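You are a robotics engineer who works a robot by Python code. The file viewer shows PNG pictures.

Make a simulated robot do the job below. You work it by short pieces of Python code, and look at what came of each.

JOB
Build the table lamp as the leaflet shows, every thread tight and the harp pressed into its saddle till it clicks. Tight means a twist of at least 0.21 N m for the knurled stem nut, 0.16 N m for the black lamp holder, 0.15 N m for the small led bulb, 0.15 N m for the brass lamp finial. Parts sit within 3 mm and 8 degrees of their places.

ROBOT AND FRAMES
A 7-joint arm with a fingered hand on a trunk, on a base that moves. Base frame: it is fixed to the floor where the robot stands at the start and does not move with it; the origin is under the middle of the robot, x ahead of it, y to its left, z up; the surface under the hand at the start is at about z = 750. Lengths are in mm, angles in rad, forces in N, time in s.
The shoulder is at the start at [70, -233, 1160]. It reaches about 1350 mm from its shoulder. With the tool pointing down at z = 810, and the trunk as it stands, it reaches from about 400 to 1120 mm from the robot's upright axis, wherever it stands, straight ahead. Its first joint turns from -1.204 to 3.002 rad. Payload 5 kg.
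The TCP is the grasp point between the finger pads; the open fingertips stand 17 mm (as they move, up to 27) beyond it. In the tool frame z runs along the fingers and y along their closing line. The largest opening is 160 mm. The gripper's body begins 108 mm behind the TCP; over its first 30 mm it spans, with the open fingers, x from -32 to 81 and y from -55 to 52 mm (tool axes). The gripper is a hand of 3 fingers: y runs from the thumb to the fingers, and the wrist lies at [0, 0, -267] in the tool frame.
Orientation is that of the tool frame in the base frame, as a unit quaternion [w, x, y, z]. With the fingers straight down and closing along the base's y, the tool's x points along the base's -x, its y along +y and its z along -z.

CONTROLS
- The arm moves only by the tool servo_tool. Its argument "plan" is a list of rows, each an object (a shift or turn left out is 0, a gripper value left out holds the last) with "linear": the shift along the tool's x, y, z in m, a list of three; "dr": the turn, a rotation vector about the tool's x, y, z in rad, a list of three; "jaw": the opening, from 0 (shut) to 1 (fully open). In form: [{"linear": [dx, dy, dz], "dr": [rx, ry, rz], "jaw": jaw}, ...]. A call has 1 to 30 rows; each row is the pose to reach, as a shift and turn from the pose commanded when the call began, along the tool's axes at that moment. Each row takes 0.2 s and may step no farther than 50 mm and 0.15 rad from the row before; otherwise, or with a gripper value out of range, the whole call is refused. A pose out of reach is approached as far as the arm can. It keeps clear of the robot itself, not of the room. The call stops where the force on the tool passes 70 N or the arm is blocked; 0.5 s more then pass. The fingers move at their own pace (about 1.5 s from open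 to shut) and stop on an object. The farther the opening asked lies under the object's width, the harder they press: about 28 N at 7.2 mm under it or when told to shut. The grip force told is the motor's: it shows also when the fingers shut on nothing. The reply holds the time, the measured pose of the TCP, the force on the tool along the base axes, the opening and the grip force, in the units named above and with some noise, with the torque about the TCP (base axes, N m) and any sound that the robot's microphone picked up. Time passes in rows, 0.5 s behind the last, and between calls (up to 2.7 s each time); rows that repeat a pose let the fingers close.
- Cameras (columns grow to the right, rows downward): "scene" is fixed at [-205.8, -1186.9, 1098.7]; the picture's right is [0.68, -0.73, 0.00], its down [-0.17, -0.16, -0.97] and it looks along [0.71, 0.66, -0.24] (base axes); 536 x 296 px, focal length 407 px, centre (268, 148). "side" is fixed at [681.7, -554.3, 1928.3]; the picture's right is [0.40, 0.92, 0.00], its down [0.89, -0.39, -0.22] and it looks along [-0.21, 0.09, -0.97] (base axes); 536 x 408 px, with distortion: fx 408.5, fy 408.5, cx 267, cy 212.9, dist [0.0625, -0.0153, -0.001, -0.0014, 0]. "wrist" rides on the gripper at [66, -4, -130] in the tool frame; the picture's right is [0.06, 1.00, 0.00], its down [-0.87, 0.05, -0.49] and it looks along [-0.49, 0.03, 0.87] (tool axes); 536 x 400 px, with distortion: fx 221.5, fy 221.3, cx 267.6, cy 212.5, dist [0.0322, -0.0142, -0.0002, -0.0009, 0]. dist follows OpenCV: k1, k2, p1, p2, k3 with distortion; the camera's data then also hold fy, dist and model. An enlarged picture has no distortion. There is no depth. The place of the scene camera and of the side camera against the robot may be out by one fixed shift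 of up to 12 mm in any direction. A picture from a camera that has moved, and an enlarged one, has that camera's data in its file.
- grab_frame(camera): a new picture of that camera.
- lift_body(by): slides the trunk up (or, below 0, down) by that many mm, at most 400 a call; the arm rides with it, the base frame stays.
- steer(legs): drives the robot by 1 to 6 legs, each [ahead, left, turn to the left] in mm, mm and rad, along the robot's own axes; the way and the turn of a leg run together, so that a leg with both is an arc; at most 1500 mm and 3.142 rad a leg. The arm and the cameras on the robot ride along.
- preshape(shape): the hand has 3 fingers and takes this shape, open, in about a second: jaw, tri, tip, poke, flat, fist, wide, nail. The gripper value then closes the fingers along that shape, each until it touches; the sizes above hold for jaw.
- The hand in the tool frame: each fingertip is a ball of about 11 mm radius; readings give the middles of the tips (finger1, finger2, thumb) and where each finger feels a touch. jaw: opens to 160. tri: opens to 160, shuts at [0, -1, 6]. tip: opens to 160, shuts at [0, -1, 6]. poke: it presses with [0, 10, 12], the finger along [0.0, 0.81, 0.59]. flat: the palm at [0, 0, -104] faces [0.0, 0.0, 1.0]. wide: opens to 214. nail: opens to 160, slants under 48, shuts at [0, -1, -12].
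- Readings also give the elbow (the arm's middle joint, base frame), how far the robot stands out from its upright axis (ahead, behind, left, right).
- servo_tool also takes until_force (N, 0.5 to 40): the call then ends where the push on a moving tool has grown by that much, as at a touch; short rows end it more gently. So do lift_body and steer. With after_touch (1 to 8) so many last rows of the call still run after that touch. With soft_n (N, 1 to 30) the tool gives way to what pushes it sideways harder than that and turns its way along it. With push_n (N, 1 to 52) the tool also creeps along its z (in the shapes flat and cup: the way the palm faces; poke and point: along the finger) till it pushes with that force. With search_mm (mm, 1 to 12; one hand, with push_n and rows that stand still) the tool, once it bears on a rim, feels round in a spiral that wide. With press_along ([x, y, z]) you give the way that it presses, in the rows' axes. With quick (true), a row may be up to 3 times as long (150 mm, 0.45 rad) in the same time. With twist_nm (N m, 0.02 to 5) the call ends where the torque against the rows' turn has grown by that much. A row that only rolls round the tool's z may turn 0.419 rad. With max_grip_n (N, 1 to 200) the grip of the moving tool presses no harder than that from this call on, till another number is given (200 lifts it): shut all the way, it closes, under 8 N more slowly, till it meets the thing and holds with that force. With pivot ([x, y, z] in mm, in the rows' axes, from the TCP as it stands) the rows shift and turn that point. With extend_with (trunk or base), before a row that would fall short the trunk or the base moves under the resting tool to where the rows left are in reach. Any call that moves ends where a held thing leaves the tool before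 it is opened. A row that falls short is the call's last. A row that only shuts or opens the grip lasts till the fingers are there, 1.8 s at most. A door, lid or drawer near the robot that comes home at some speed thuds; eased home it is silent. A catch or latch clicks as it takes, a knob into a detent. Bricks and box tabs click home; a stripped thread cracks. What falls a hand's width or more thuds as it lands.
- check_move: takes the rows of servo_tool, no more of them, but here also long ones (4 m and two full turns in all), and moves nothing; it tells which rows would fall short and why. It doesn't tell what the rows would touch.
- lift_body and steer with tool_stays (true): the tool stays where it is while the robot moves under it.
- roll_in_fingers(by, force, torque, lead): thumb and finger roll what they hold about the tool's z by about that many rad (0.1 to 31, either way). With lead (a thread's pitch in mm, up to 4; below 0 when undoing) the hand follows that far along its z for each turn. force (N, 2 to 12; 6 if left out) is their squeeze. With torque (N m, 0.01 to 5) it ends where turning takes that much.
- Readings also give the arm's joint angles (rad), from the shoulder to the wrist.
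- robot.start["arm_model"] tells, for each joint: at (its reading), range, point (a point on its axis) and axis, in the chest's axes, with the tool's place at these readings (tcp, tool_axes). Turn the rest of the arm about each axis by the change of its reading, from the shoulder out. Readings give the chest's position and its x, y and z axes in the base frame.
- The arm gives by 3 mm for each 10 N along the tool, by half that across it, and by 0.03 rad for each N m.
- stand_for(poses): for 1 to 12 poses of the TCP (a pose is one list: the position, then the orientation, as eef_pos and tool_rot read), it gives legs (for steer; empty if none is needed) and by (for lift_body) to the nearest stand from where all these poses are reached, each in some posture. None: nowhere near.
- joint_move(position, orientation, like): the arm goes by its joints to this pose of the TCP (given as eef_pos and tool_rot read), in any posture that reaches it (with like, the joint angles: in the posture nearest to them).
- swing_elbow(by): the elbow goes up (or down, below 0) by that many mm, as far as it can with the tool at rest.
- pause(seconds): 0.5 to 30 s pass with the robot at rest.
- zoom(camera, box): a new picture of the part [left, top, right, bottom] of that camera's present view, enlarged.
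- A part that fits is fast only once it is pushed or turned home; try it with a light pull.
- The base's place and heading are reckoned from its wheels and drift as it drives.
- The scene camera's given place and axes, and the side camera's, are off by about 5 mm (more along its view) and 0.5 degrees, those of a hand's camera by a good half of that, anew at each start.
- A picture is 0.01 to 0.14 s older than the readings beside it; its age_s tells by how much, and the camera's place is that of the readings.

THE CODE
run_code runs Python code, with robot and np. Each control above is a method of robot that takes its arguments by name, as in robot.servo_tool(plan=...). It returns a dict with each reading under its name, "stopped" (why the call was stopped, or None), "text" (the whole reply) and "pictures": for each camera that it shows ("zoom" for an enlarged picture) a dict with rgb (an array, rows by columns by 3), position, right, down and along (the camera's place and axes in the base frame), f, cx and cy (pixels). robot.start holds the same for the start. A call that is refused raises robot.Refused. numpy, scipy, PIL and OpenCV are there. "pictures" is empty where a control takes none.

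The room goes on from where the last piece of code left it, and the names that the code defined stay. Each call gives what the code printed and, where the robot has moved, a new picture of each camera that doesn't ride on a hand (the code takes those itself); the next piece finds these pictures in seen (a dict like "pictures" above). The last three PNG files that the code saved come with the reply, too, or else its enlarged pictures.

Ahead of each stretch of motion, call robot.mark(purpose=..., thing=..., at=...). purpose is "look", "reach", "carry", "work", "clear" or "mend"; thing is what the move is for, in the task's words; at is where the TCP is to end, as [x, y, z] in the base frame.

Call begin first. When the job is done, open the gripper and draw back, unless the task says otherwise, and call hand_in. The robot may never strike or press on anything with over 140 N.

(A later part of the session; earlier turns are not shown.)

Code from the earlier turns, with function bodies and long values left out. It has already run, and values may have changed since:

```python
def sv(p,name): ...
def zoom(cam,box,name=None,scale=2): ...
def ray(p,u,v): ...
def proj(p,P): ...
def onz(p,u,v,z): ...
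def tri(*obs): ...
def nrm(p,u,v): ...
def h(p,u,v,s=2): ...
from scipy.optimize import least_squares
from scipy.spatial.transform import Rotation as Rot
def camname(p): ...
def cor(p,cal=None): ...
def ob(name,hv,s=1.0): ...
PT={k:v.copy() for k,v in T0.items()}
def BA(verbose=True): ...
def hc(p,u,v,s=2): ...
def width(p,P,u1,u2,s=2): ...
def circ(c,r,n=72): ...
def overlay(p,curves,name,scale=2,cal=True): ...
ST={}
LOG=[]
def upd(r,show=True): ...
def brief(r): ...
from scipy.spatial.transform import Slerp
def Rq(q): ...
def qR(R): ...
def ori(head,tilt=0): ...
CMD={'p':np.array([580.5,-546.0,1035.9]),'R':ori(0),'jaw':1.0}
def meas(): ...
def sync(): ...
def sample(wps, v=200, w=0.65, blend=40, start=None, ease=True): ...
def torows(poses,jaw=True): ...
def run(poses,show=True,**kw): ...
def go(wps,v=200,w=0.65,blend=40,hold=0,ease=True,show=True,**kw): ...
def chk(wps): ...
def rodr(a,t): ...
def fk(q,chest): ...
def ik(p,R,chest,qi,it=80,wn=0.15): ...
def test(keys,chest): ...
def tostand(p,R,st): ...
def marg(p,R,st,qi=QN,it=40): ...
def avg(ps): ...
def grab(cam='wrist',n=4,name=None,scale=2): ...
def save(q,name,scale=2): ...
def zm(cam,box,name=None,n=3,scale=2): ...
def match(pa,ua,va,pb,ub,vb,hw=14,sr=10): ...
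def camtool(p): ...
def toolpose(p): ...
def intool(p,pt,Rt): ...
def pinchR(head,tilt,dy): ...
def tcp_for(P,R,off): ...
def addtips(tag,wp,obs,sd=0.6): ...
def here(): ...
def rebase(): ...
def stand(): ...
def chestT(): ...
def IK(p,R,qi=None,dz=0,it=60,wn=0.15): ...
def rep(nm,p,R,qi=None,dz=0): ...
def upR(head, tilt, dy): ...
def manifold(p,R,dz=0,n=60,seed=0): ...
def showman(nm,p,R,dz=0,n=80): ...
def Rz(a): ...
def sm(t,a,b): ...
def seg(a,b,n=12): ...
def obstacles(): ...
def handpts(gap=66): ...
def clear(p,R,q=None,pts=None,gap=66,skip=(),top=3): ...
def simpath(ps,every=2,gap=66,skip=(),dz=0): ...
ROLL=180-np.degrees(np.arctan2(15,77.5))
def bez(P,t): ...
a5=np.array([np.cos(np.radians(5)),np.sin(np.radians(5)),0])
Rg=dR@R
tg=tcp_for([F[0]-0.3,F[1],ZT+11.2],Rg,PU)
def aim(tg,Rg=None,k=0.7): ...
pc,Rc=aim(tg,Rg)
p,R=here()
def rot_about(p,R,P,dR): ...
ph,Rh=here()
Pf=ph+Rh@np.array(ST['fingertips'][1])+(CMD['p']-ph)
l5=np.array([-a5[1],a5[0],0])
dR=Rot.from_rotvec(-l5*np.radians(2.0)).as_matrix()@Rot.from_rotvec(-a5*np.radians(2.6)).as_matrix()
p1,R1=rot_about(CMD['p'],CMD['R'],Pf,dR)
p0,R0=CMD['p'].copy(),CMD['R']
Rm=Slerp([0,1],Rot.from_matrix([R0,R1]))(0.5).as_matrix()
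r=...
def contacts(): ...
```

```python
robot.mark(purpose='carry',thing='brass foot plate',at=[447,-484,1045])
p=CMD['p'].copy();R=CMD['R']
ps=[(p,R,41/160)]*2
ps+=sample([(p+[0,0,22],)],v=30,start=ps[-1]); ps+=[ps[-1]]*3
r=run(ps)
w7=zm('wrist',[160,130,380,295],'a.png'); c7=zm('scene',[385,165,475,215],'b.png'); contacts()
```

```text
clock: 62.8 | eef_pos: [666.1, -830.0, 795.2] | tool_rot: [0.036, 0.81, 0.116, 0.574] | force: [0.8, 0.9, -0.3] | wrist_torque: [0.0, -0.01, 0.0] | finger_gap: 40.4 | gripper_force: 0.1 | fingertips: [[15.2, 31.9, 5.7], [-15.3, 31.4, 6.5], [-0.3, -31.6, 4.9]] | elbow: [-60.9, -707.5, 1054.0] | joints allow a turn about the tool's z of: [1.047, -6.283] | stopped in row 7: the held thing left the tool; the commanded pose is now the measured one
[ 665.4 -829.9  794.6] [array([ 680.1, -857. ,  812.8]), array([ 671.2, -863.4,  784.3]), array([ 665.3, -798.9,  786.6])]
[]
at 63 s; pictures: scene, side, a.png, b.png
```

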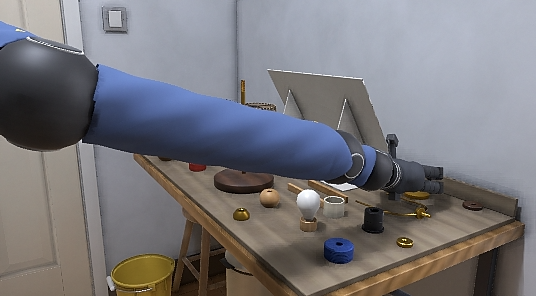

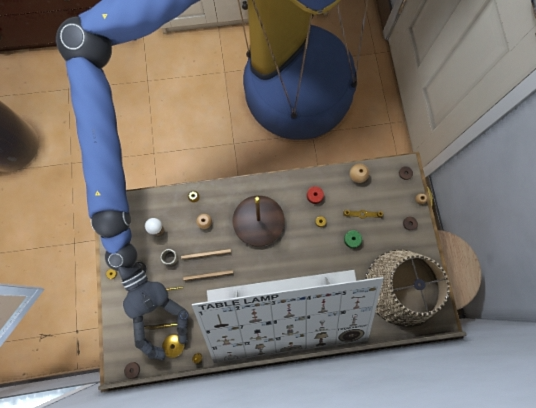

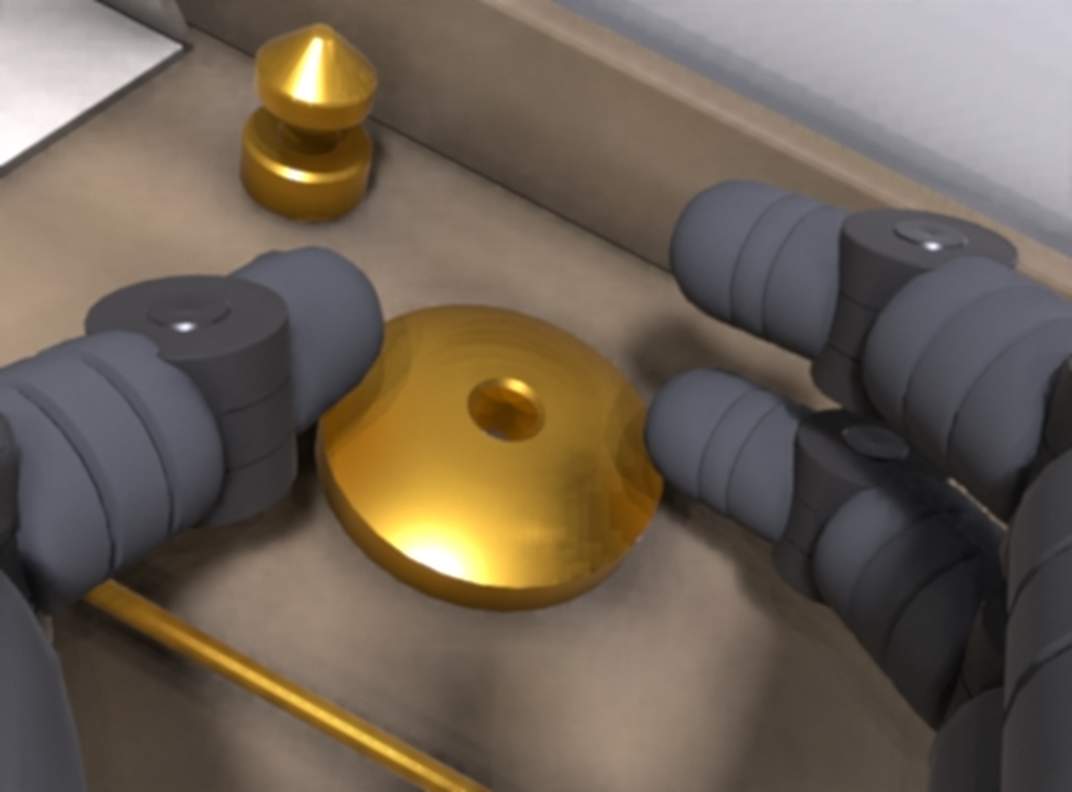

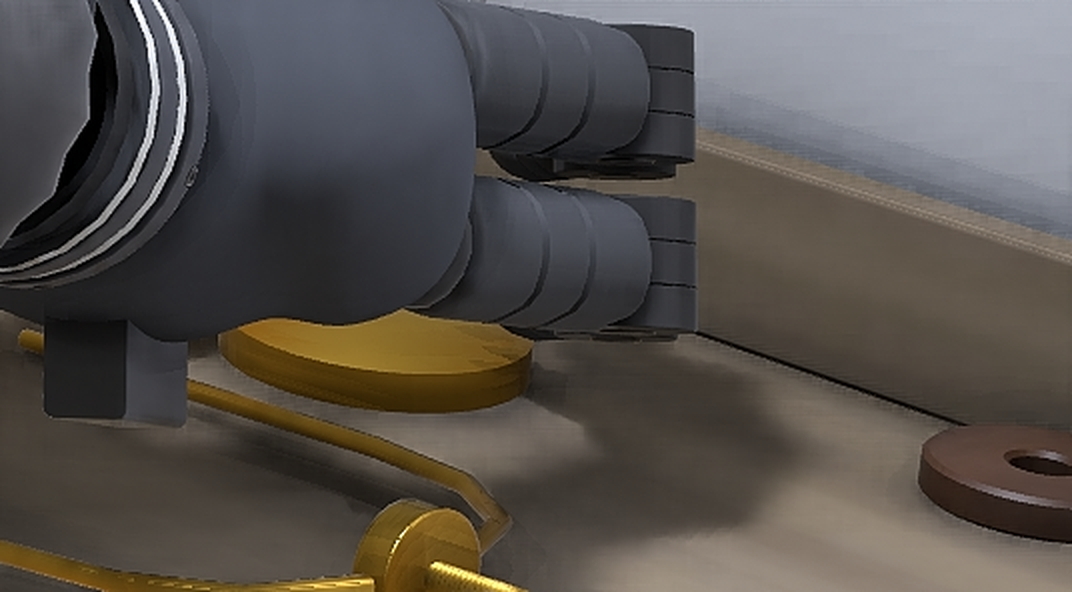

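```python
F3=onz(*hc(w7,506,409),PT['foot2'][2]); print(F3,onz(cor(w7),253,204,776.3))
robot.mark(purpose='mend',thing='brass foot plate',at=[666,-829,780])
ph,Rh=here(); mid=np.array([-7.5,1.5,5.7])
Rg=Rot.from_rotvec(-a5*np.radians(0.4)).as_matrix()@Rh
tg=tcp_for([F3[0],F3[1],771.6],Rg,mid); print(tg,ph)
pc,Rc=aim(tg,Rg,1.0); p0=CMD['p'].copy(); R0=CMD['R']; CMD['jaw']=41/160
ps=[(p0,R0,62/160)]*2+sample([(pc+[0,0,-1.6],Rc,62)],v=25,start=(p0,R0,62/160))
pe=ps[-1][0]
ps+=[(pe,Rc,62/160),(pe,Rc,50/160)]+[(pe,Rc,30/160)]*6
r=run(ps,max_grip_n=200)
w7=zm('wrist',[160,130,380,295],'a.png'); contacts()
```

```text
[ 670.66301401 -830.41304385  776.3454187 ] [ 670.83550964 -830.47664133  776.3       ]
[ 667.44739787 -827.60136151  780.12902428] [ 665.39887715 -829.89242306  794.57861905]
clock: 67.5 | eef_pos: [669.7, -829.4, 793.1] | tool_rot: [0.047, 0.804, 0.121, 0.581] | force: [-0.3, -3.0, 13.4] | mean force: [-0.38, -0.13, 8.74] | wrist_torque: [0.26, -0.1, -0.05] | finger_gap: 29.4 | gripper_force: 0.1 | fingertips: [[15.6, 24.7, 5.9], [-15.3, 26.1, 6.9], [0.1, -24.1, 2.8]] | touch: [-, -, [-8.6, -26.0, 14.8]] | elbow: [-59.8, -708.3, 1050.0] | joints allow a turn about the tool's z of: [1.047, -6.283] | stopped in row 14: the held thing left the tool; the commanded pose is now the measured one
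[ 669.8 -829.2  792.9] [array([ 683.5, -848.9,  810.6]), array([ 675.5, -857.7,  782. ]), array([ 669.1, -805.6,  787.1])]
[None, None, array([  8.5,   0.6, -12.3])]
at 68 s; pictures: scene, side, a.png
```

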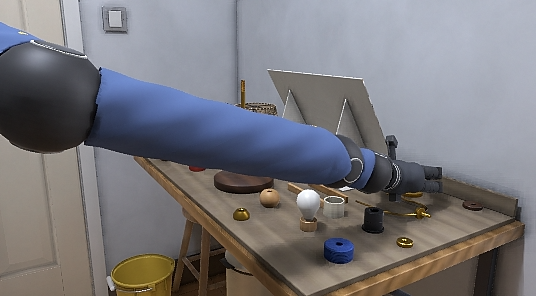

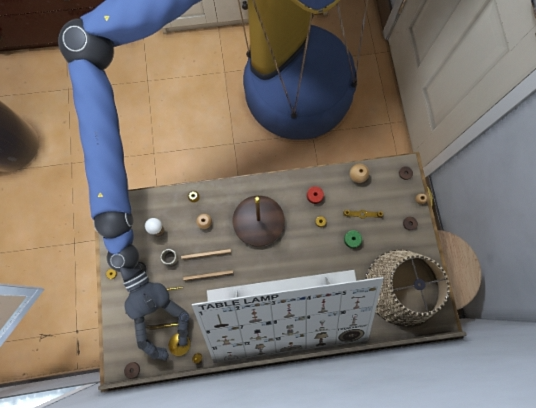

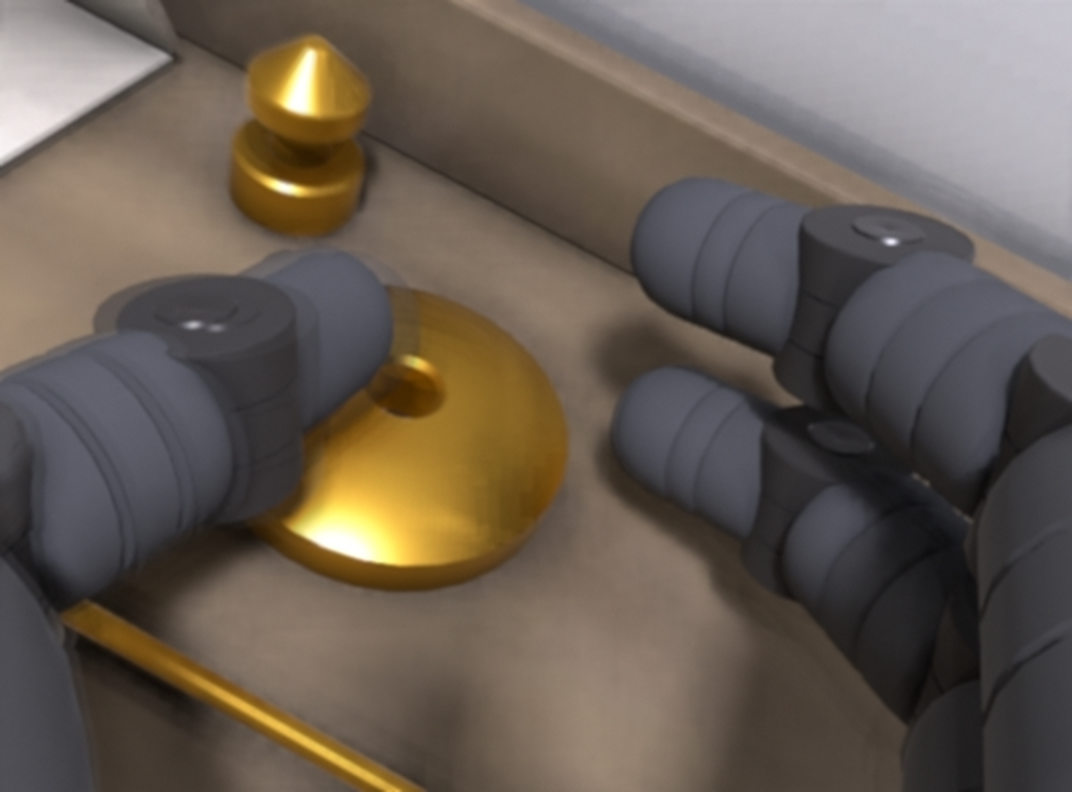

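```python
p0,R0=CMD['p'].copy(),CMD['R']; CMD['jaw']=30/160
Fe=np.array([671,-814,776.3]); pe=np.array([664,-826,850.])
d0=Rot.from_matrix(R0@(ori(5,68)@Rz(ROLL)).T).as_rotvec()
N=30
path=[(bez([p0,p0+[-10,-5,130],[560,-900,980],pe],t),Rot.from_rotvec(d0*(1-sm(t,0,0.3))).as_matrix()@ori(5*(1-t),68*(1-sm(t,0.15,0.97)))@Rz(ROLL*(1-sm(t,0.03,0.92))),float(30/160+(1-30/160)*sm(t,0.05,0.9))) for t in np.arange(1,N+1)/N]
print(max(np.linalg.norm(Rot.from_matrix(a[1].T@b[1]).as_rotvec()) for a,b in zip(path[:-1],path[1:])))
simpath(path,3)
print(robot.check_move(plan=torows(path,False))['text'])
```

```text
0.14815147852698246
0 [ 668. -830.  806.] e0 m0.33 j7 [ 2.   2.  -2.2  1.3 -0.1  0.2  2.7] [ -62. -709. 1039.] [(23, 'table'), (25, 'harpw'), (35, 'finial')]
3 [ 662. -834.  841.] e0 m0.48 j3 [ 2.   2.  -2.1  1.3 -0.2  0.2  2.5] [ -73. -713. 1052.] [(48, 'harpw'), (51, 'finial'), (53, 'table')]
6 [ 652. -840.  871.] e0 m0.55 j2 [ 1.8  2.  -1.9  1.4 -0.3  0.2  2.2] [ -73. -720. 1097.] [(63, 'harpw'), (71, 'table'), (73, 'wall')]
9 [ 641. -847.  895.] e0 m0.58 j2 [ 1.6  2.  -1.7  1.4 -0.5  0.2  1.9] [ -61. -722. 1150.] [(74, 'wall'), (75, 'harpw'), (84, 'table')]
12 [ 630. -854.  912.] e0 m0.62 j2 [ 1.4  1.9 -1.5  1.3 -0.6  0.3  1.6] [ -36. -719. 1198.] [(71, 'wall'), (81, 'hub'), (83, 'harpw')]
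15 [ 622. -859.  921.] e0 m0.62 j5 [ 1.1  1.9 -1.3  1.2 -0.8  0.3  1.1] [   5. -708. 1235.] [(71, 'wall'), (85, 'hub'), (90, 'leaflet')]
18 [ 617. -861.  923.] e0 m0.41 j5 [ 0.8  1.8 -1.   1.1 -1.1  0.3  0.7] [  62. -690. 1256.] [(60, 'leaflet'), (79, 'wall'), (97, 'hub')]
21 [ 619. -859.  916.] e0 m0.27 j5 [ 0.2  1.8 -0.5  0.9 -1.2  0.4  0.3] [ 132. -659. 1272.] [(31, 'leaflet'), (96, 'wall'), (106, 'strut0.2')]
24 [ 628. -852.  900.] e0 m0.39 j5 [-0.4  1.9 -0.3  0.8 -1.1  0.7  0.1] [ 209. -604. 1310.] [(16, 'leaflet'), (90, 'strut0.2'), (97, 'wall')]
27 [ 646. -839.  874.] e0 m0.40 j1 [-0.8  2.  -0.3  0.7 -0.9  1.   0.1] [ 274. -553. 1301.] [(-6, 'leaflet'), (70, 'wall'), (75, 'strut0.2')]
29 [ 664. -826.  850.] e0 m0.25 j1 [-0.9  2.  -0.2  0.7 -0.8  1.   0.2] [ 299. -534. 1283.] [(-9, 'leaflet'), (50, 'rail'), (52, 'wall')]
every row is in reach
fingertips at the last pose, as now bent (base frame): [[649.0, -800.0, 839.0], [679.0, -800.0, 838.0], [664.0, -856.0, 840.0]]
at 68 s; pictures: scene, side
```

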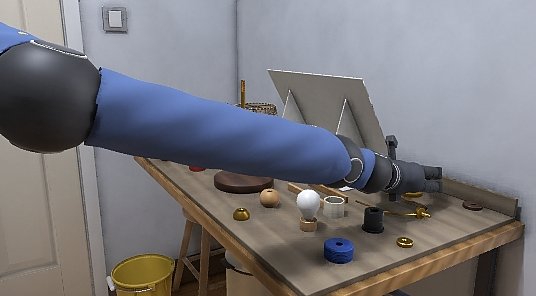

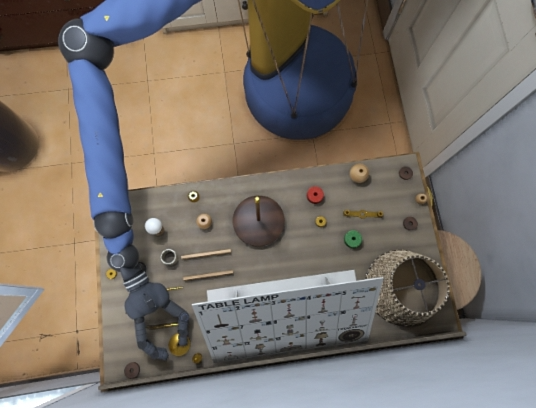

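```python
pe=np.array([640,-868,880.])
path=[(bez([p0,p0+[-10,-8,130],[580,-900,950],pe],t),Rot.from_rotvec(d0*(1-sm(t,0,0.3))).as_matrix()@ori(5*(1-t),68*(1-sm(t,0.15,0.97)))@Rz(ROLL*(1-sm(t,0.03,0.92))),float(30/160+(1-30/160)*sm(t,0.05,0.9))) for t in np.arange(1,N+1)/N]
simpath(path[20:],3)
robot.mark(purpose='mend',thing='brass foot plate',at=[671,-815,795])
r=run(path)
r=upd(robot.preshape(shape='nail'))
p0=CMD['p'].copy()
r=go([(p0+[6,4,-12],ori(0,0),95),([668,-825,825],ori(0,0),60),([671,-815.5,792],ori(0,0),56)],v=60,hold=2)
W3=grab(); w6=zm('wrist',[160,130,380,295],'a.png'); c6=zm('scene',[372,165,462,215],'b.png'); contacts()
```

```text
0 [ 618. -875.  917.] e0 m0.60 j2 [ 0.1  2.  -0.8  1.1 -0.7  0.7  0.7] [ 127. -637. 1351.] [(54, 'leaflet'), (85, 'wall'), (109, 'hub')]
3 [ 619. -877.  910.] e0 m0.56 j2 [-0.3  2.  -0.7  0.9 -0.6  0.9  0.5] [ 196. -594. 1357.] [(42, 'leaflet'), (104, 'wall'), (117, 'finial')]
6 [ 626. -875.  898.] e0 m0.52 j2 [-0.6  2.  -0.6  0.8 -0.5  1.   0.4] [ 252. -558. 1339.] [(31, 'leaflet'), (84, 'wall'), (101, 'rail')]
9 [ 640. -868.  880.] e0 m0.36 j1 [-0.8  2.1 -0.5  0.7 -0.5  1.1  0.4] [ 284. -540. 1309.] [(21, 'leaflet'), (64, 'wall'), (79, 'rail')]
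clock: 75.2 | eef_pos: [641.1, -866.5, 875.2] | tool_rot: [-0.006, -0.001, 1.0, -0.001] | force: [-0.7, 0.0, -0.6] | wrist_torque: [-0.01, 0.0, -0.03] | finger_gap: 158.8 | gripper_force: 0.2 | fingertips: [[14.5, 90.7, 5.4], [-14.3, 91.0, 6.3], [-0.2, -91.7, 4.8]] | elbow: [288.6, -544.2, 1288.7] | joints allow a turn about the tool's z of: [3.142, -4.712]
clock: 76.1 | eef_pos: [642.4, -866.3, 872.9] | tool_rot: [-0.006, -0.001, 1.0, -0.002] | force: [0.1, -0.4, -0.1] | wrist_torque: [-0.03, 0.03, 0.0] | finger_gap: 158.8 | gripper_force: 0.1 | fingertips: [[14.5, 90.7, 5.4], [-14.3, 91.0, 6.3], [-0.2, -91.7, 4.8]] | elbow: [290.2, -543.0, 1287.9]
clock: 79.4 | eef_pos: [669.6, -815.9, 787.1] | tool_rot: [-0.006, -0.001, 1.0, -0.002] | force: [1.0, -0.6, -0.3] | mean force: [-0.05, 0.26, -0.03] | wrist_torque: [0.0, -0.02, 0.04] | finger_gap: 56.2 | gripper_force: 0.1 | fingertips: [[15.6, 37.8, -4.8], [-14.8, 37.9, -5.2], [0.2, -40.5, -7.8]] | elbow: [302.0, -541.0, 1263.1] | joints allow a turn about the tool's z of: [2.967, -4.538]
  err [-1.4 -0.4 -4.9] [-0.23  0.69  0.11]
[ 670.4 -815.2  787.5] [array([ 654.7, -777.5,  792.3]), array([ 685.1, -777.2,  792.3]), array([ 670.5, -855.7,  795.4])]
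[]
at 79 s; pictures: scene, side, a.png, b.png
```

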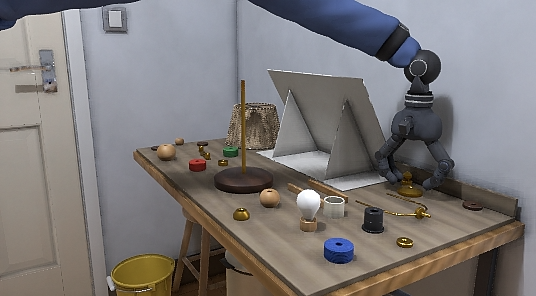

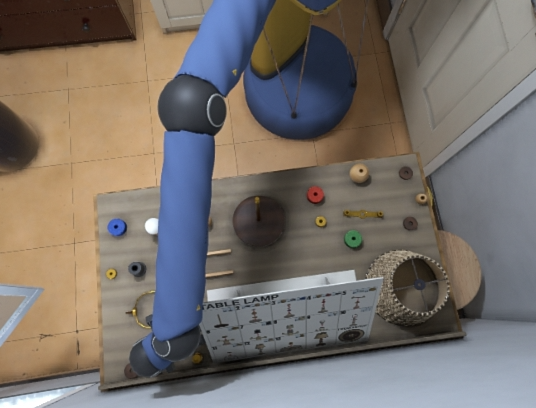

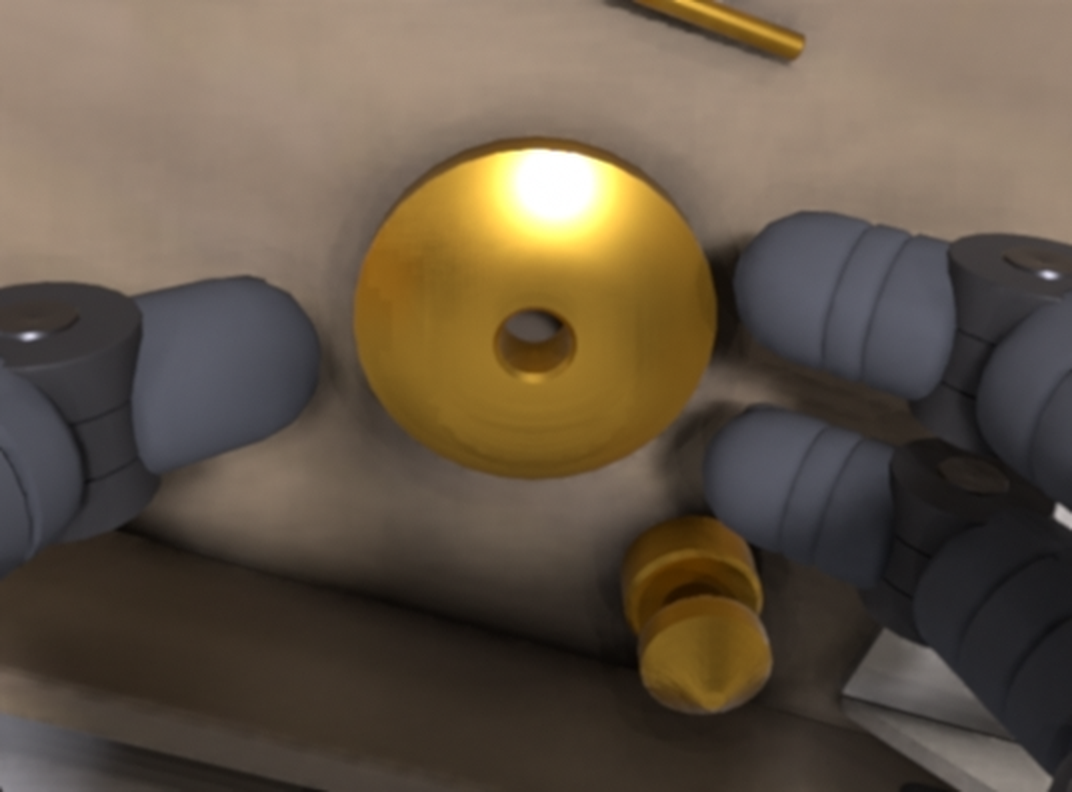

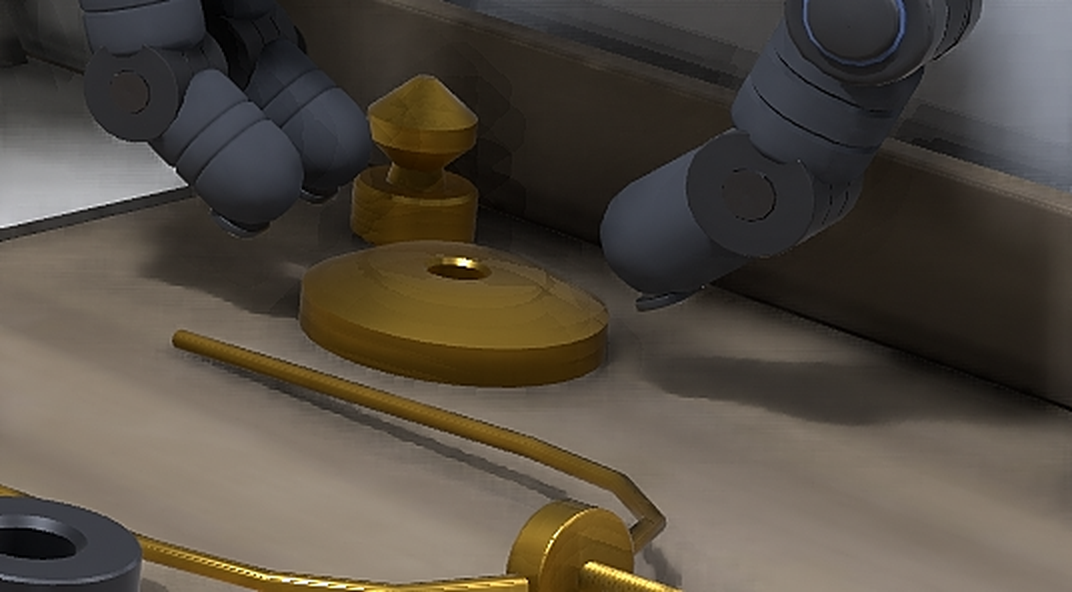

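```python
F=onz(*hc(w6,535,345),776.3); print(F,onz(*hc(c6,459,267),776.3))
robot.mark(purpose='reach',thing='brass foot plate',at=[float(F[0]),float(F[1])-1.3,767])
Rr=Rot.from_euler('x',0.9,degrees=True).as_matrix()@ori(0,0)
pc,Rc=aim([F[0],F[1]-1.5,767],Rr,1.0)
r=go([(pc+[0,0,7],Rc),(pc+[0,0,-2],Rc)],v=20,w=0.1,blend=3,ease=False,until_force=2.5); contacts()
c7=zm('scene',[372,165,462,215],'a.png')
```

```text
[ 673.82998898 -812.93948423  776.3       ] [ 674.80611399 -813.53846074  776.3       ]
clock: 81.2 | eef_pos: [673.1, -814.6, 770.4] | tool_rot: [-0.001, 0.001, 1.0, 0.005] | force: [-0.6, 1.7, 0.6] | wrist_torque: [-0.01, -0.01, -0.01] | finger_gap: 56.3 | gripper_force: 0.1 | fingertips: [[15.6, 37.8, -4.8], [-14.8, 37.9, -5.2], [0.2, -40.5, -7.8]] | touch: [-, -, [-2.0, -37.0, 7.0]] | elbow: [301.1, -541.2, 1245.9] | joints allow a turn about the tool's z of: [2.967, -4.363] | stopped in row 6: the force on the tool changed by as much as was asked; the commanded pose now lies on the row's line, as far along as the tool got
  err [-1.3  0.1  0.9] [-0.57  0.78  0.17]
[ 674.7 -814.3  770.3] [array([ 659.1, -776.6,  775.6]), array([ 689.5, -776.5,  775.9]), array([ 674.4, -854.9,  777.5])]
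[None, None, array([  2.2,   3.7, -14.8])]
at 81 s; pictures: scene, side, a.png
```

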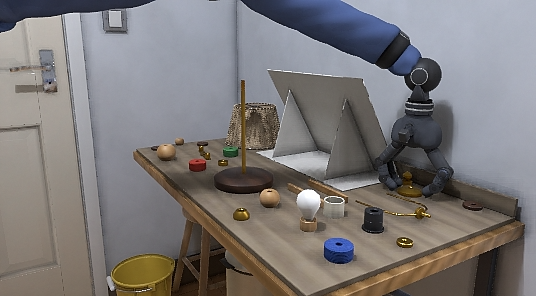

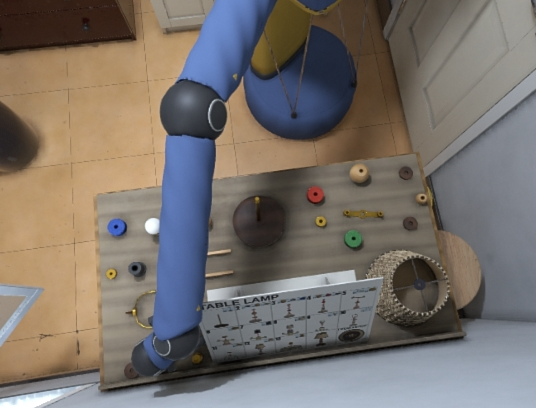

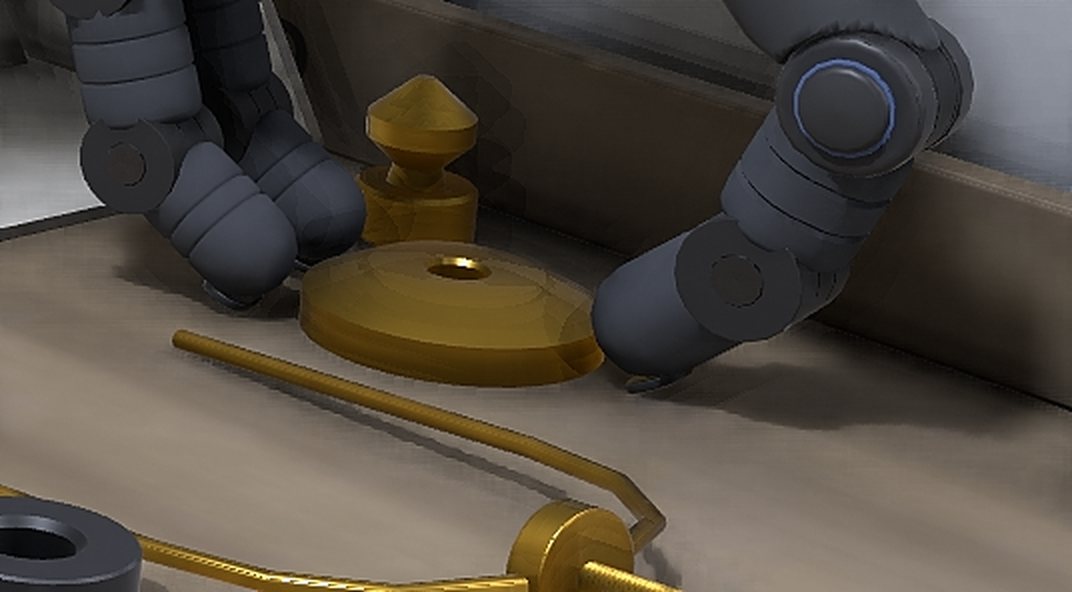

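```python
p=CMD['p'].copy();R=CMD['R']
r=run([(p+[0,0,-1.5],R,52/160),(p+[0,0,-3.4],R,48/160),(p+[0,0,-3.4],R,44/160)]+[(p+[0,0,-3.4],R,0.0)]*3,max_grip_n=14)
contacts(); w7=zm('wrist',[160,130,380,295],'a.png'); c7=zm('scene',[372,165,462,215],'b.png')
```

```text
clock: 82.5 | eef_pos: [674.9, -814.8, 767.4] | tool_rot: [-0.001, 0.001, 1.0, 0.005] | force: [0.7, 0.5, 2.0] | mean force: [0.03, 0.34, 1.78] | wrist_torque: [-0.01, 0.01, 0.01] | finger_gap: 53.0 | gripper_force: 5.2 | fingertips: [[15.5, 34.9, -7.0], [-14.6, 35.9, -7.0], [0.3, -35.7, -10.2]] | touch: [[12.3, 28.0, -3.3], [-14.1, 28.0, -3.3], [-0.7, -27.5, -4.0]] | elbow: [303.7, -539.2, 1243.9] | joints allow a turn about the tool's z of: [2.793, -4.363]
[ 674.8 -814.5  767.1] [array([ 659.4, -779.7,  774.6]), array([ 689.5, -778.8,  774.5]), array([ 674.4, -850.3,  776.9])]
[array([ 3.2, -6.9, -3.8]), array([-0.5, -7.9, -3.8]), array([ 1. ,  8.3, -6.1])]
at 83 s; pictures: scene, side, a.png, b.png
```

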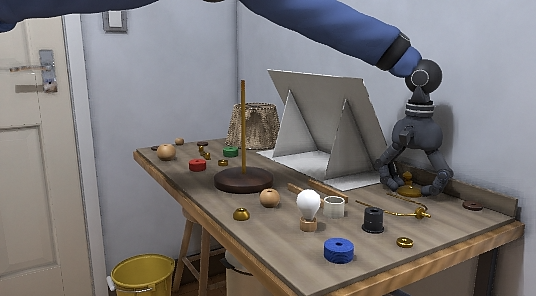

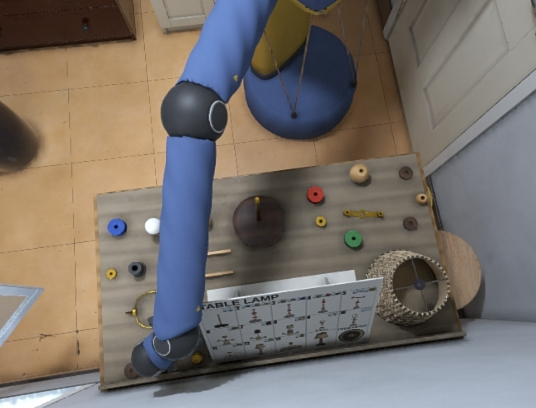

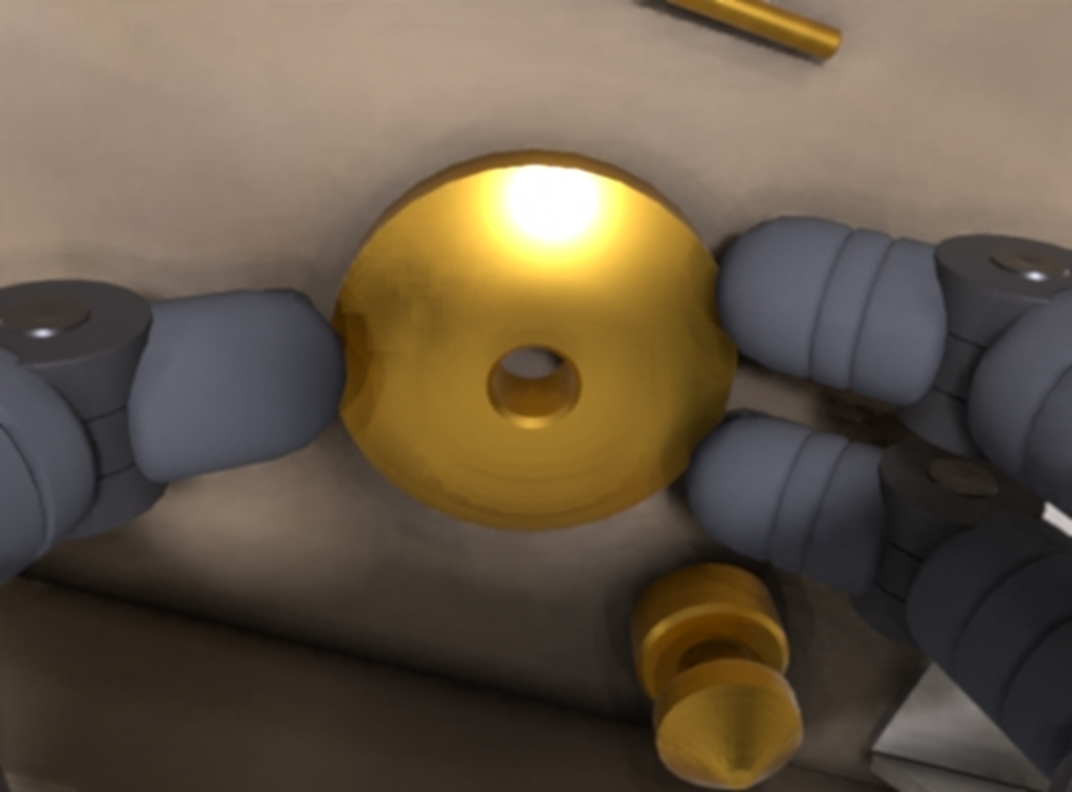

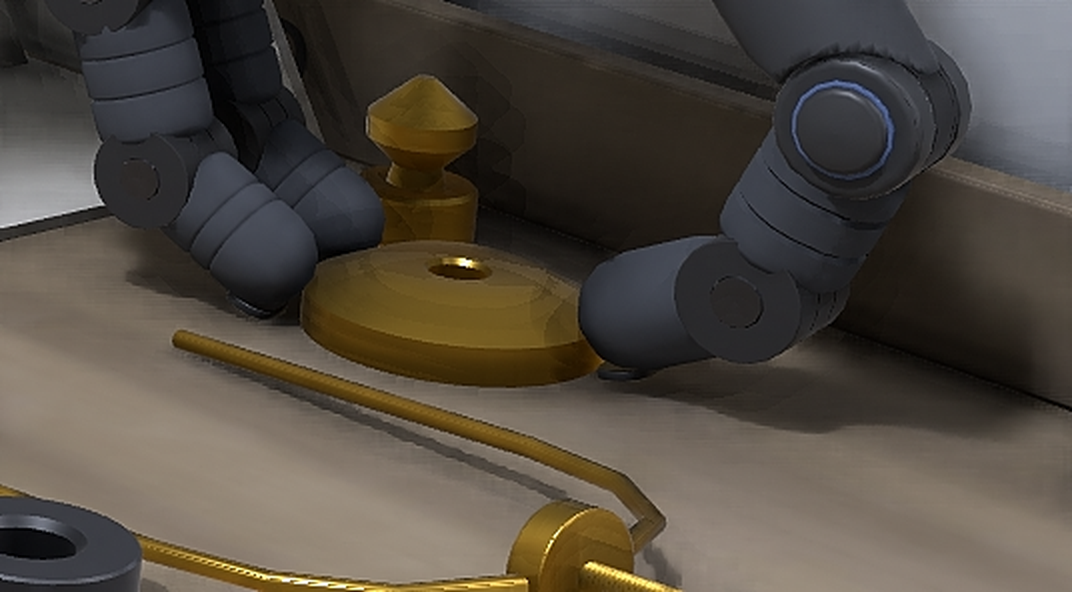

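```python
p=CMD['p'].copy();R=CMD['R']
r=run([(p+[0,0,dz],R,0.0) for dz in(0.6,1.2,1.9,2.5,2.5,2.5,2.5,2.5)])
contacts(); c7=zm('scene',[385,175,445,208],'b.png')
```

```text
clock: 84.6 | eef_pos: [673.5, -814.7, 768.8] | tool_rot: [-0.001, 0.001, 1.0, 0.005] | force: [0.7, 0.9, 0.4] | mean force: [0.22, -0.02, -0.03] | wrist_torque: [0.01, 0.01, 0.01] | finger_gap: 50.4 | gripper_force: 13.1 | fingertips: [[15.2, 34.5, -9.8], [-15.7, 33.3, -9.5], [-0.7, -35.2, -12.0]] | touch: [[9.6, 29.1, 1.0], [-8.5, 29.2, 1.3], [-2.8, -27.3, -0.2]] | elbow: [302.8, -540.8, 1246.8] | joints allow a turn about the tool's z of: [2.967, -4.363]
[ 674.5 -814.8  768.6] [array([ 659.4, -780.4,  778.8]), array([ 690.3, -781.7,  778.4]), array([ 675.2, -850.2,  780.2])]
[array([  5.6,  -5.3, -10.9]), array([ -7.2,  -4. , -10.8]), array([  2.1,   8. , -11.7])]
at 85 s; pictures: scene, side, b.png
```

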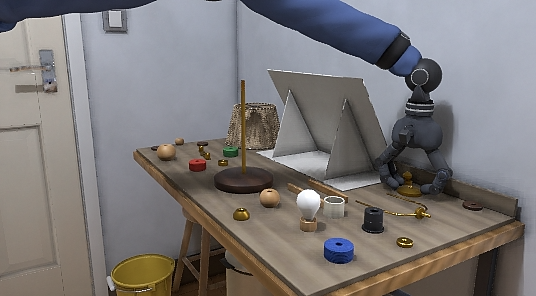

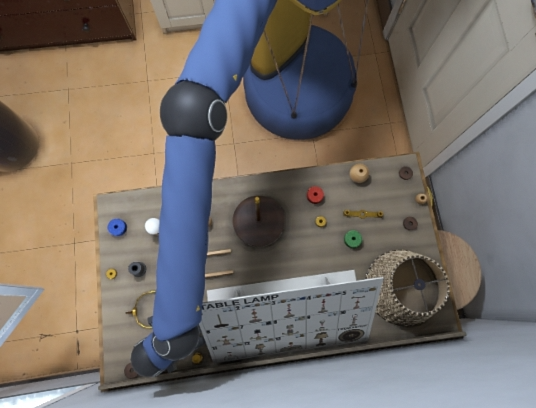

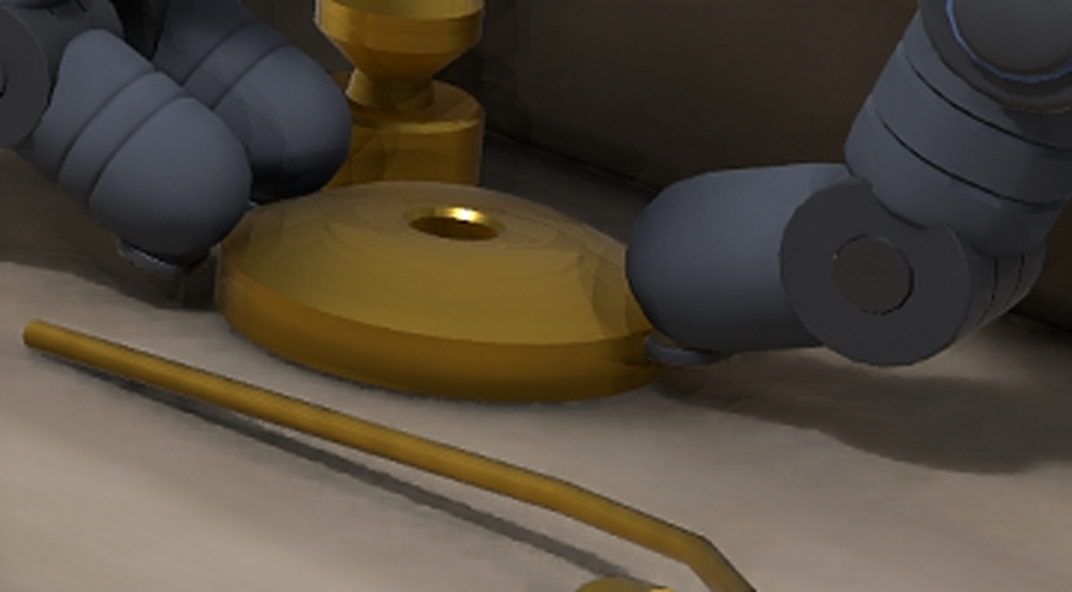

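```python
robot.mark(purpose='carry',thing='brass foot plate',at=[446,-485,1040])
p=CMD['p'].copy();R=CMD['R']
r=run([(p+[0,0,dz],R,0.0) for dz in(1.5,4,8,13,19,24,24,24,24)])
contacts(); c7=zm('scene',[372,160,462,210],'b.png'); w7=zm('wrist',[160,130,380,295],'a.png')
```

```text
clock: 86.6 | eef_pos: [673.7, -814.5, 792.6] | tool_rot: [-0.001, 0.001, 1.0, 0.005] | force: [1.4, -0.8, -1.1] | mean force: [0.22, -0.02, -0.85] | wrist_torque: [0.03, -0.03, 0.06] | finger_gap: 50.4 | gripper_force: 14.0 | fingertips: [[15.2, 34.5, -9.8], [-15.7, 33.3, -9.5], [-0.7, -35.2, -12.0]] | touch: [[8.7, 29.4, 0.6], [-8.9, 29.3, 1.1], [-3.2, -27.8, -0.3]] | elbow: [301.3, -539.6, 1261.8] | joints allow a turn about the tool's z of: [2.967, -4.538]
[ 674.5 -815.1  793.6] [array([ 659.4, -780.7,  803.8]), array([ 690.3, -782. ,  803.4]), array([ 675.1, -850.5,  805.1])]
[array([  6.5,  -5. , -10.5]), array([ -6.8,  -3.8, -10.6]), array([  2.5,   7.5, -11.6])]
at 87 s; pictures: scene, side, b.png, a.png
```

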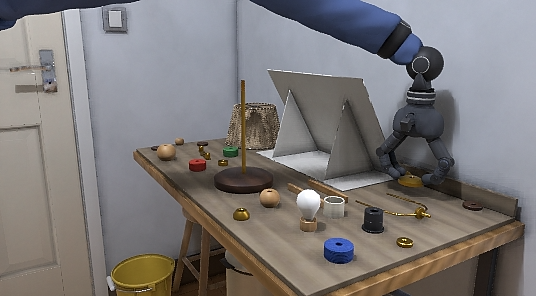

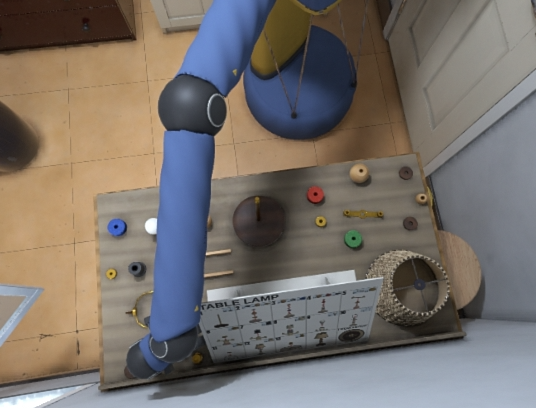

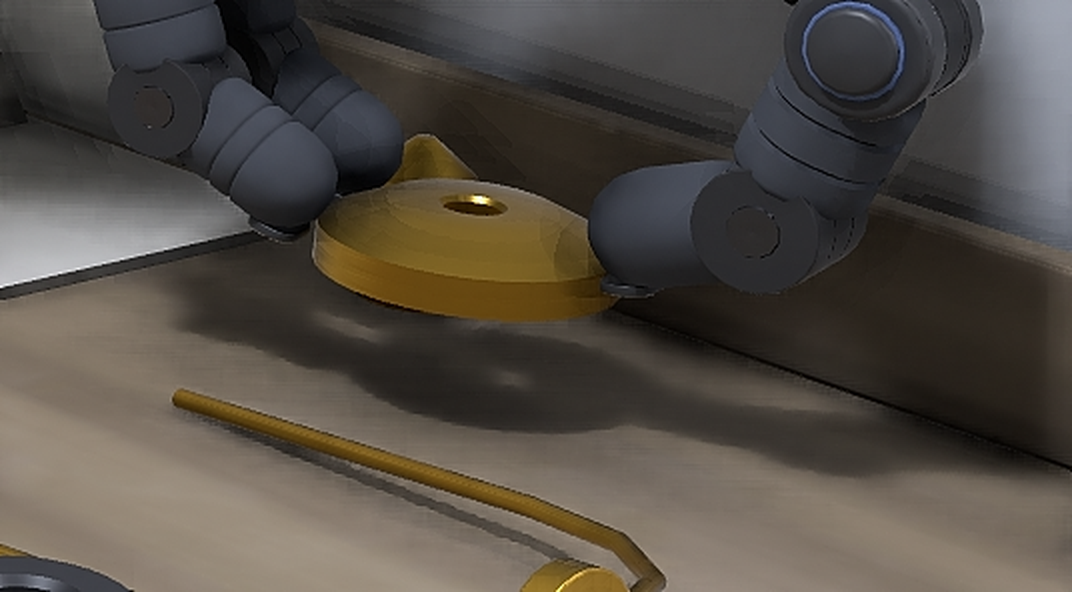

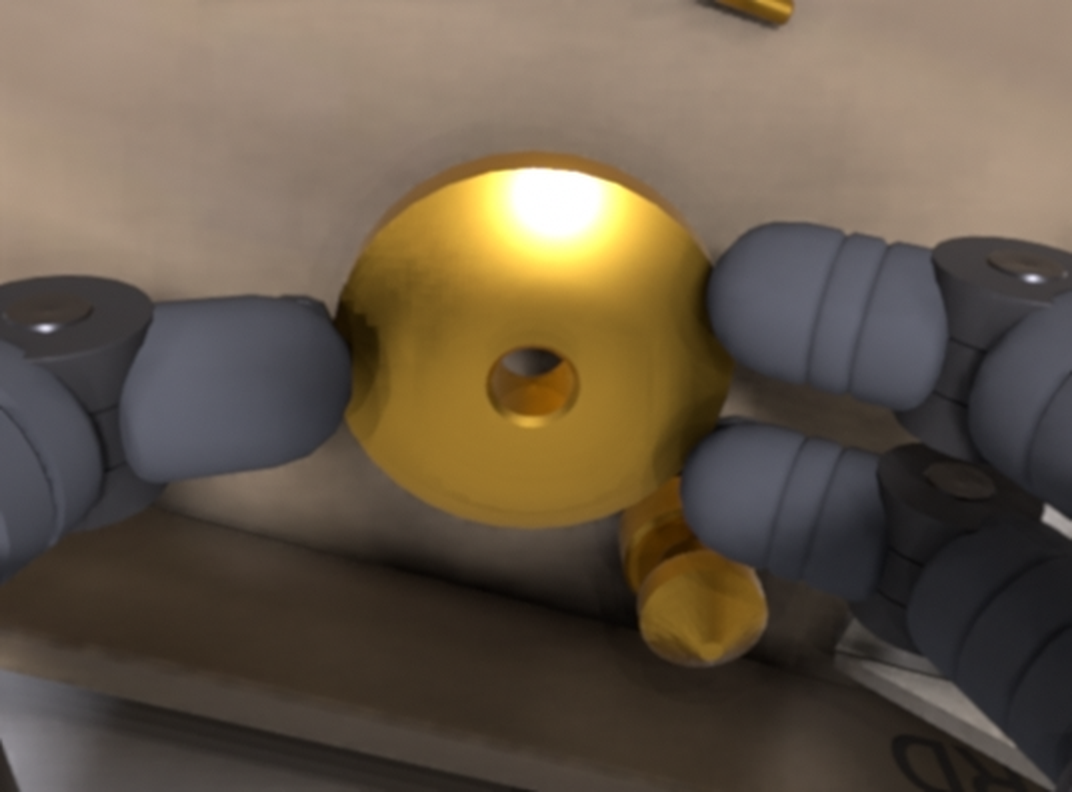

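```python
from scipy.ndimage import map_coordinates, gaussian_filter
def frame(tilt):
    return Rot.from_rotvec([tilt[0],tilt[1],0]).as_matrix()
def ring(c,tilt,r,dz,ang):
    t=np.radians(ang); L=np.stack([r*np.cos(t),r*np.sin(t),np.full(len(t),dz)],1); return np.array(c)+L@frame(tilt).T
def facing(p,c):  # azimuth (deg) of the direction from the part toward the camera
    d=cor(p)['position']-np.array(c); return np.degrees(np.arctan2(d[1],d[0]))
def edgefit(items,c0,tilt0=(0,0),free=(1,1,1,1,1),sr=(7,4,2.5),prior=None,out=None):
    # items: (pic, r, dz, (a0,a1)) arcs with angles measured from the side facing that camera
    x=np.r_[c0,tilt0].astype(float); fr=np.array(free,bool); G={}
    for it in items:
        if id(it[0]) not in G: G[id(it[0])]=(gaussian_filter(it[0]['rgb'].astype(float),(0.8,0.8,0)),cor(it[0]))
    angs=[facing(it[0],c0)+np.arange(it[3][0],it[3][1]+0.1,4 if it[1]>9 else 10) for it in items]
    for s in sr:
        D=[]
        for it,an in zip(items,angs):
            im,q=G[id(it[0])]; uv=proj(q,ring(x[:3],x[3:],it[1],it[2],an)); tg_=proj(q,ring(x[:3],x[3:],it[1],it[2],an+1))-uv
            nn=np.stack([-tg_[:,1],tg_[:,0]],1); nn/=np.linalg.norm(nn,axis=1)[:,None]
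            ss=np.arange(-s,s+0.01,0.25); P=uv[:,None]+ss[None,:,None]*nn[:,None]
            V=np.stack([map_coordinates(np.log(im[...,k]+15),[P[...,1],P[...,0]],order=1,mode='nearest') for k in range(3)],-1)
            g=np.linalg.norm(np.gradient(V,axis=1),axis=2)*np.exp(-0.5*(ss/(s*1.2))**2); k=g.argmax(1)
            D.append((q,it,an,P[np.arange(len(k)),k],nn))
        def res(y):
            z=x.copy(); z[fr]=y
            r=[((proj(q,ring(z[:3],z[3:],it[1],it[2],an))-E)*nn).sum(1) for q,it,an,E,nn in D]
            if prior: r.append(prior(z))
            return np.concatenate(r)
        so=least_squares(res,x[fr],loss='cauchy',f_scale=0.6,x_scale=np.array([1,1,1,.03,.03])[fr]); x[fr]=so.x
    if out:
        for nm,(pid,(im,q)) in zip(out,G.items()):
            pic=[it[0] for it in items if id(it[0])==pid][0]
            overlay(pic,[ring(x[:3],x[3:],it[1],it[2],an) for it,an in zip(items,angs) if id(it[0])==pid],nm)
    return x[:3],x[3:],np.median(np.abs(so.fun))
c0,e=tri(hc(w7,533,386),hc(c7,474,205)); print(c0,e)
c,tl,m=edgefit([(w7,6.3,0,(-180,180)),(w7,28.75,-6,(-50,50)),(w7,28.75,-6,(130,230)),(w7,28.75,-14,(-35,35)),(c7,6.3,0,(-180,180)),(c7,28.75,-6,(-70,40)),(c7,28.75,-14,(-70,50))],c0,out=['a.png','b.png'])
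p,R=toolpose(w7); HOLE=R.T@(c-p); AX=R.T@frame(tl)[:,2]; print(c,np.degrees(tl),m,HOLE,AX)
path=sample([([630,-815,850],),([545,-770,960],),([470,-600,1062],),([446,-485,1048],ori(0,0))],v=160,blend=70)
q=simpath([(a,b,None) for a,b,_ in path],2,gap=80); print(len(path)); print(robot.check_move(plan=torows(path,False))['text'])
```

```text
[ 674.83908691 -814.33210484  801.74008613] [np.float64(0.11539352388276687), np.float64(0.11539352388265828)]
[ 674.7177066  -814.40750397  801.85386439] [ 0.14751613 -0.10603585] 0.2551966441679552 [ 0.29777453  1.18363909 -7.645613  ] [ 0.00441102  0.01039772 -0.99993621]
0 [ 663. -815.  807.] e0 m0.23 j1 [-0.9  2.  -0.2  0.7 -0.8  1.   0.2] [ 299. -544. 1268.] [(5, 'leaflet'), (26, 'finial'), (27, 'table')]
2 [ 626. -811.  855.] e0 m0.54 j1 [-0.6  2.  -0.3  0.9 -0.9  0.9  0.1] [ 257. -566. 1321.] [(16, 'leaflet'), (65, 'harpw'), (75, 'table')]
4 [ 591. -794.  901.] e0 m0.46 j5 [-0.3  2.  -0.5  1.  -1.   0.8  0.1] [ 209. -583. 1370.] [(22, 'leaflet'), (77, 'strut0.2'), (110, 'harpw')]
6 [ 558. -771.  944.] e0 m0.44 j5 [-0.1  2.1 -0.6  1.2 -1.   0.8  0.1] [ 165. -587. 1416.] [(24, 'leaflet'), (86, 'strut0.2'), (152, 'hub')]
8 [ 530. -734.  980.] e0 m0.40 j2 [-0.   2.2 -0.7  1.4 -1.   0.7  0.2] [ 126. -584. 1456.] [(57, 'leaflet'), (100, 'strut0.2'), (172, 'stem')]
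10 [ 508. -687. 1010.] e0 m0.33 j2 [ 0.1  2.2 -0.7  1.5 -1.   0.7  0.3] [  93. -577. 1488.] [(90, 'leaflet'), (121, 'strut0.2'), (125, 'stem')]
12 [ 487. -638. 1039.] e0 m0.28 j2 [ 0.1  2.3 -0.7  1.6 -1.1  0.7  0.4] [  62. -570. 1513.] [(81, 'stem'), (109, 'leaflet'), (159, 'strut0.2')]
14 [ 469. -585. 1055.] e0 m0.25 j2 [ 0.2  2.3 -0.6  1.7 -1.1  0.7  0.5] [  39. -567. 1525.] [(43, 'stem'), (140, 'leaflet'), (186, 'strut0.2')]
16 [ 455. -528. 1053.] e0 m0.25 j2 [ 0.2  2.3 -0.5  1.9 -1.1  0.6  0.6] [  29. -570. 1526.] [(15, 'stem'), (167, 'leaflet'), (207, 'strut0.2')]
18 [ 446. -485. 1048.] e0 m0.25 j2 [ 0.2  2.3 -0.5  1.9 -1.1  0.6  0.7] [  29. -572. 1523.] [(39, 'stem'), (186, 'leaflet'), (228, 'strut0.2')]
19
every row is in reach
fingertips at the last pose, as now bent (base frame): [[431.0, -452.0, 1059.0], [461.0, -452.0, 1059.0], [446.0, -521.0, 1060.0]]
at 87 s; pictures: scene, side, a.png, b.png
```

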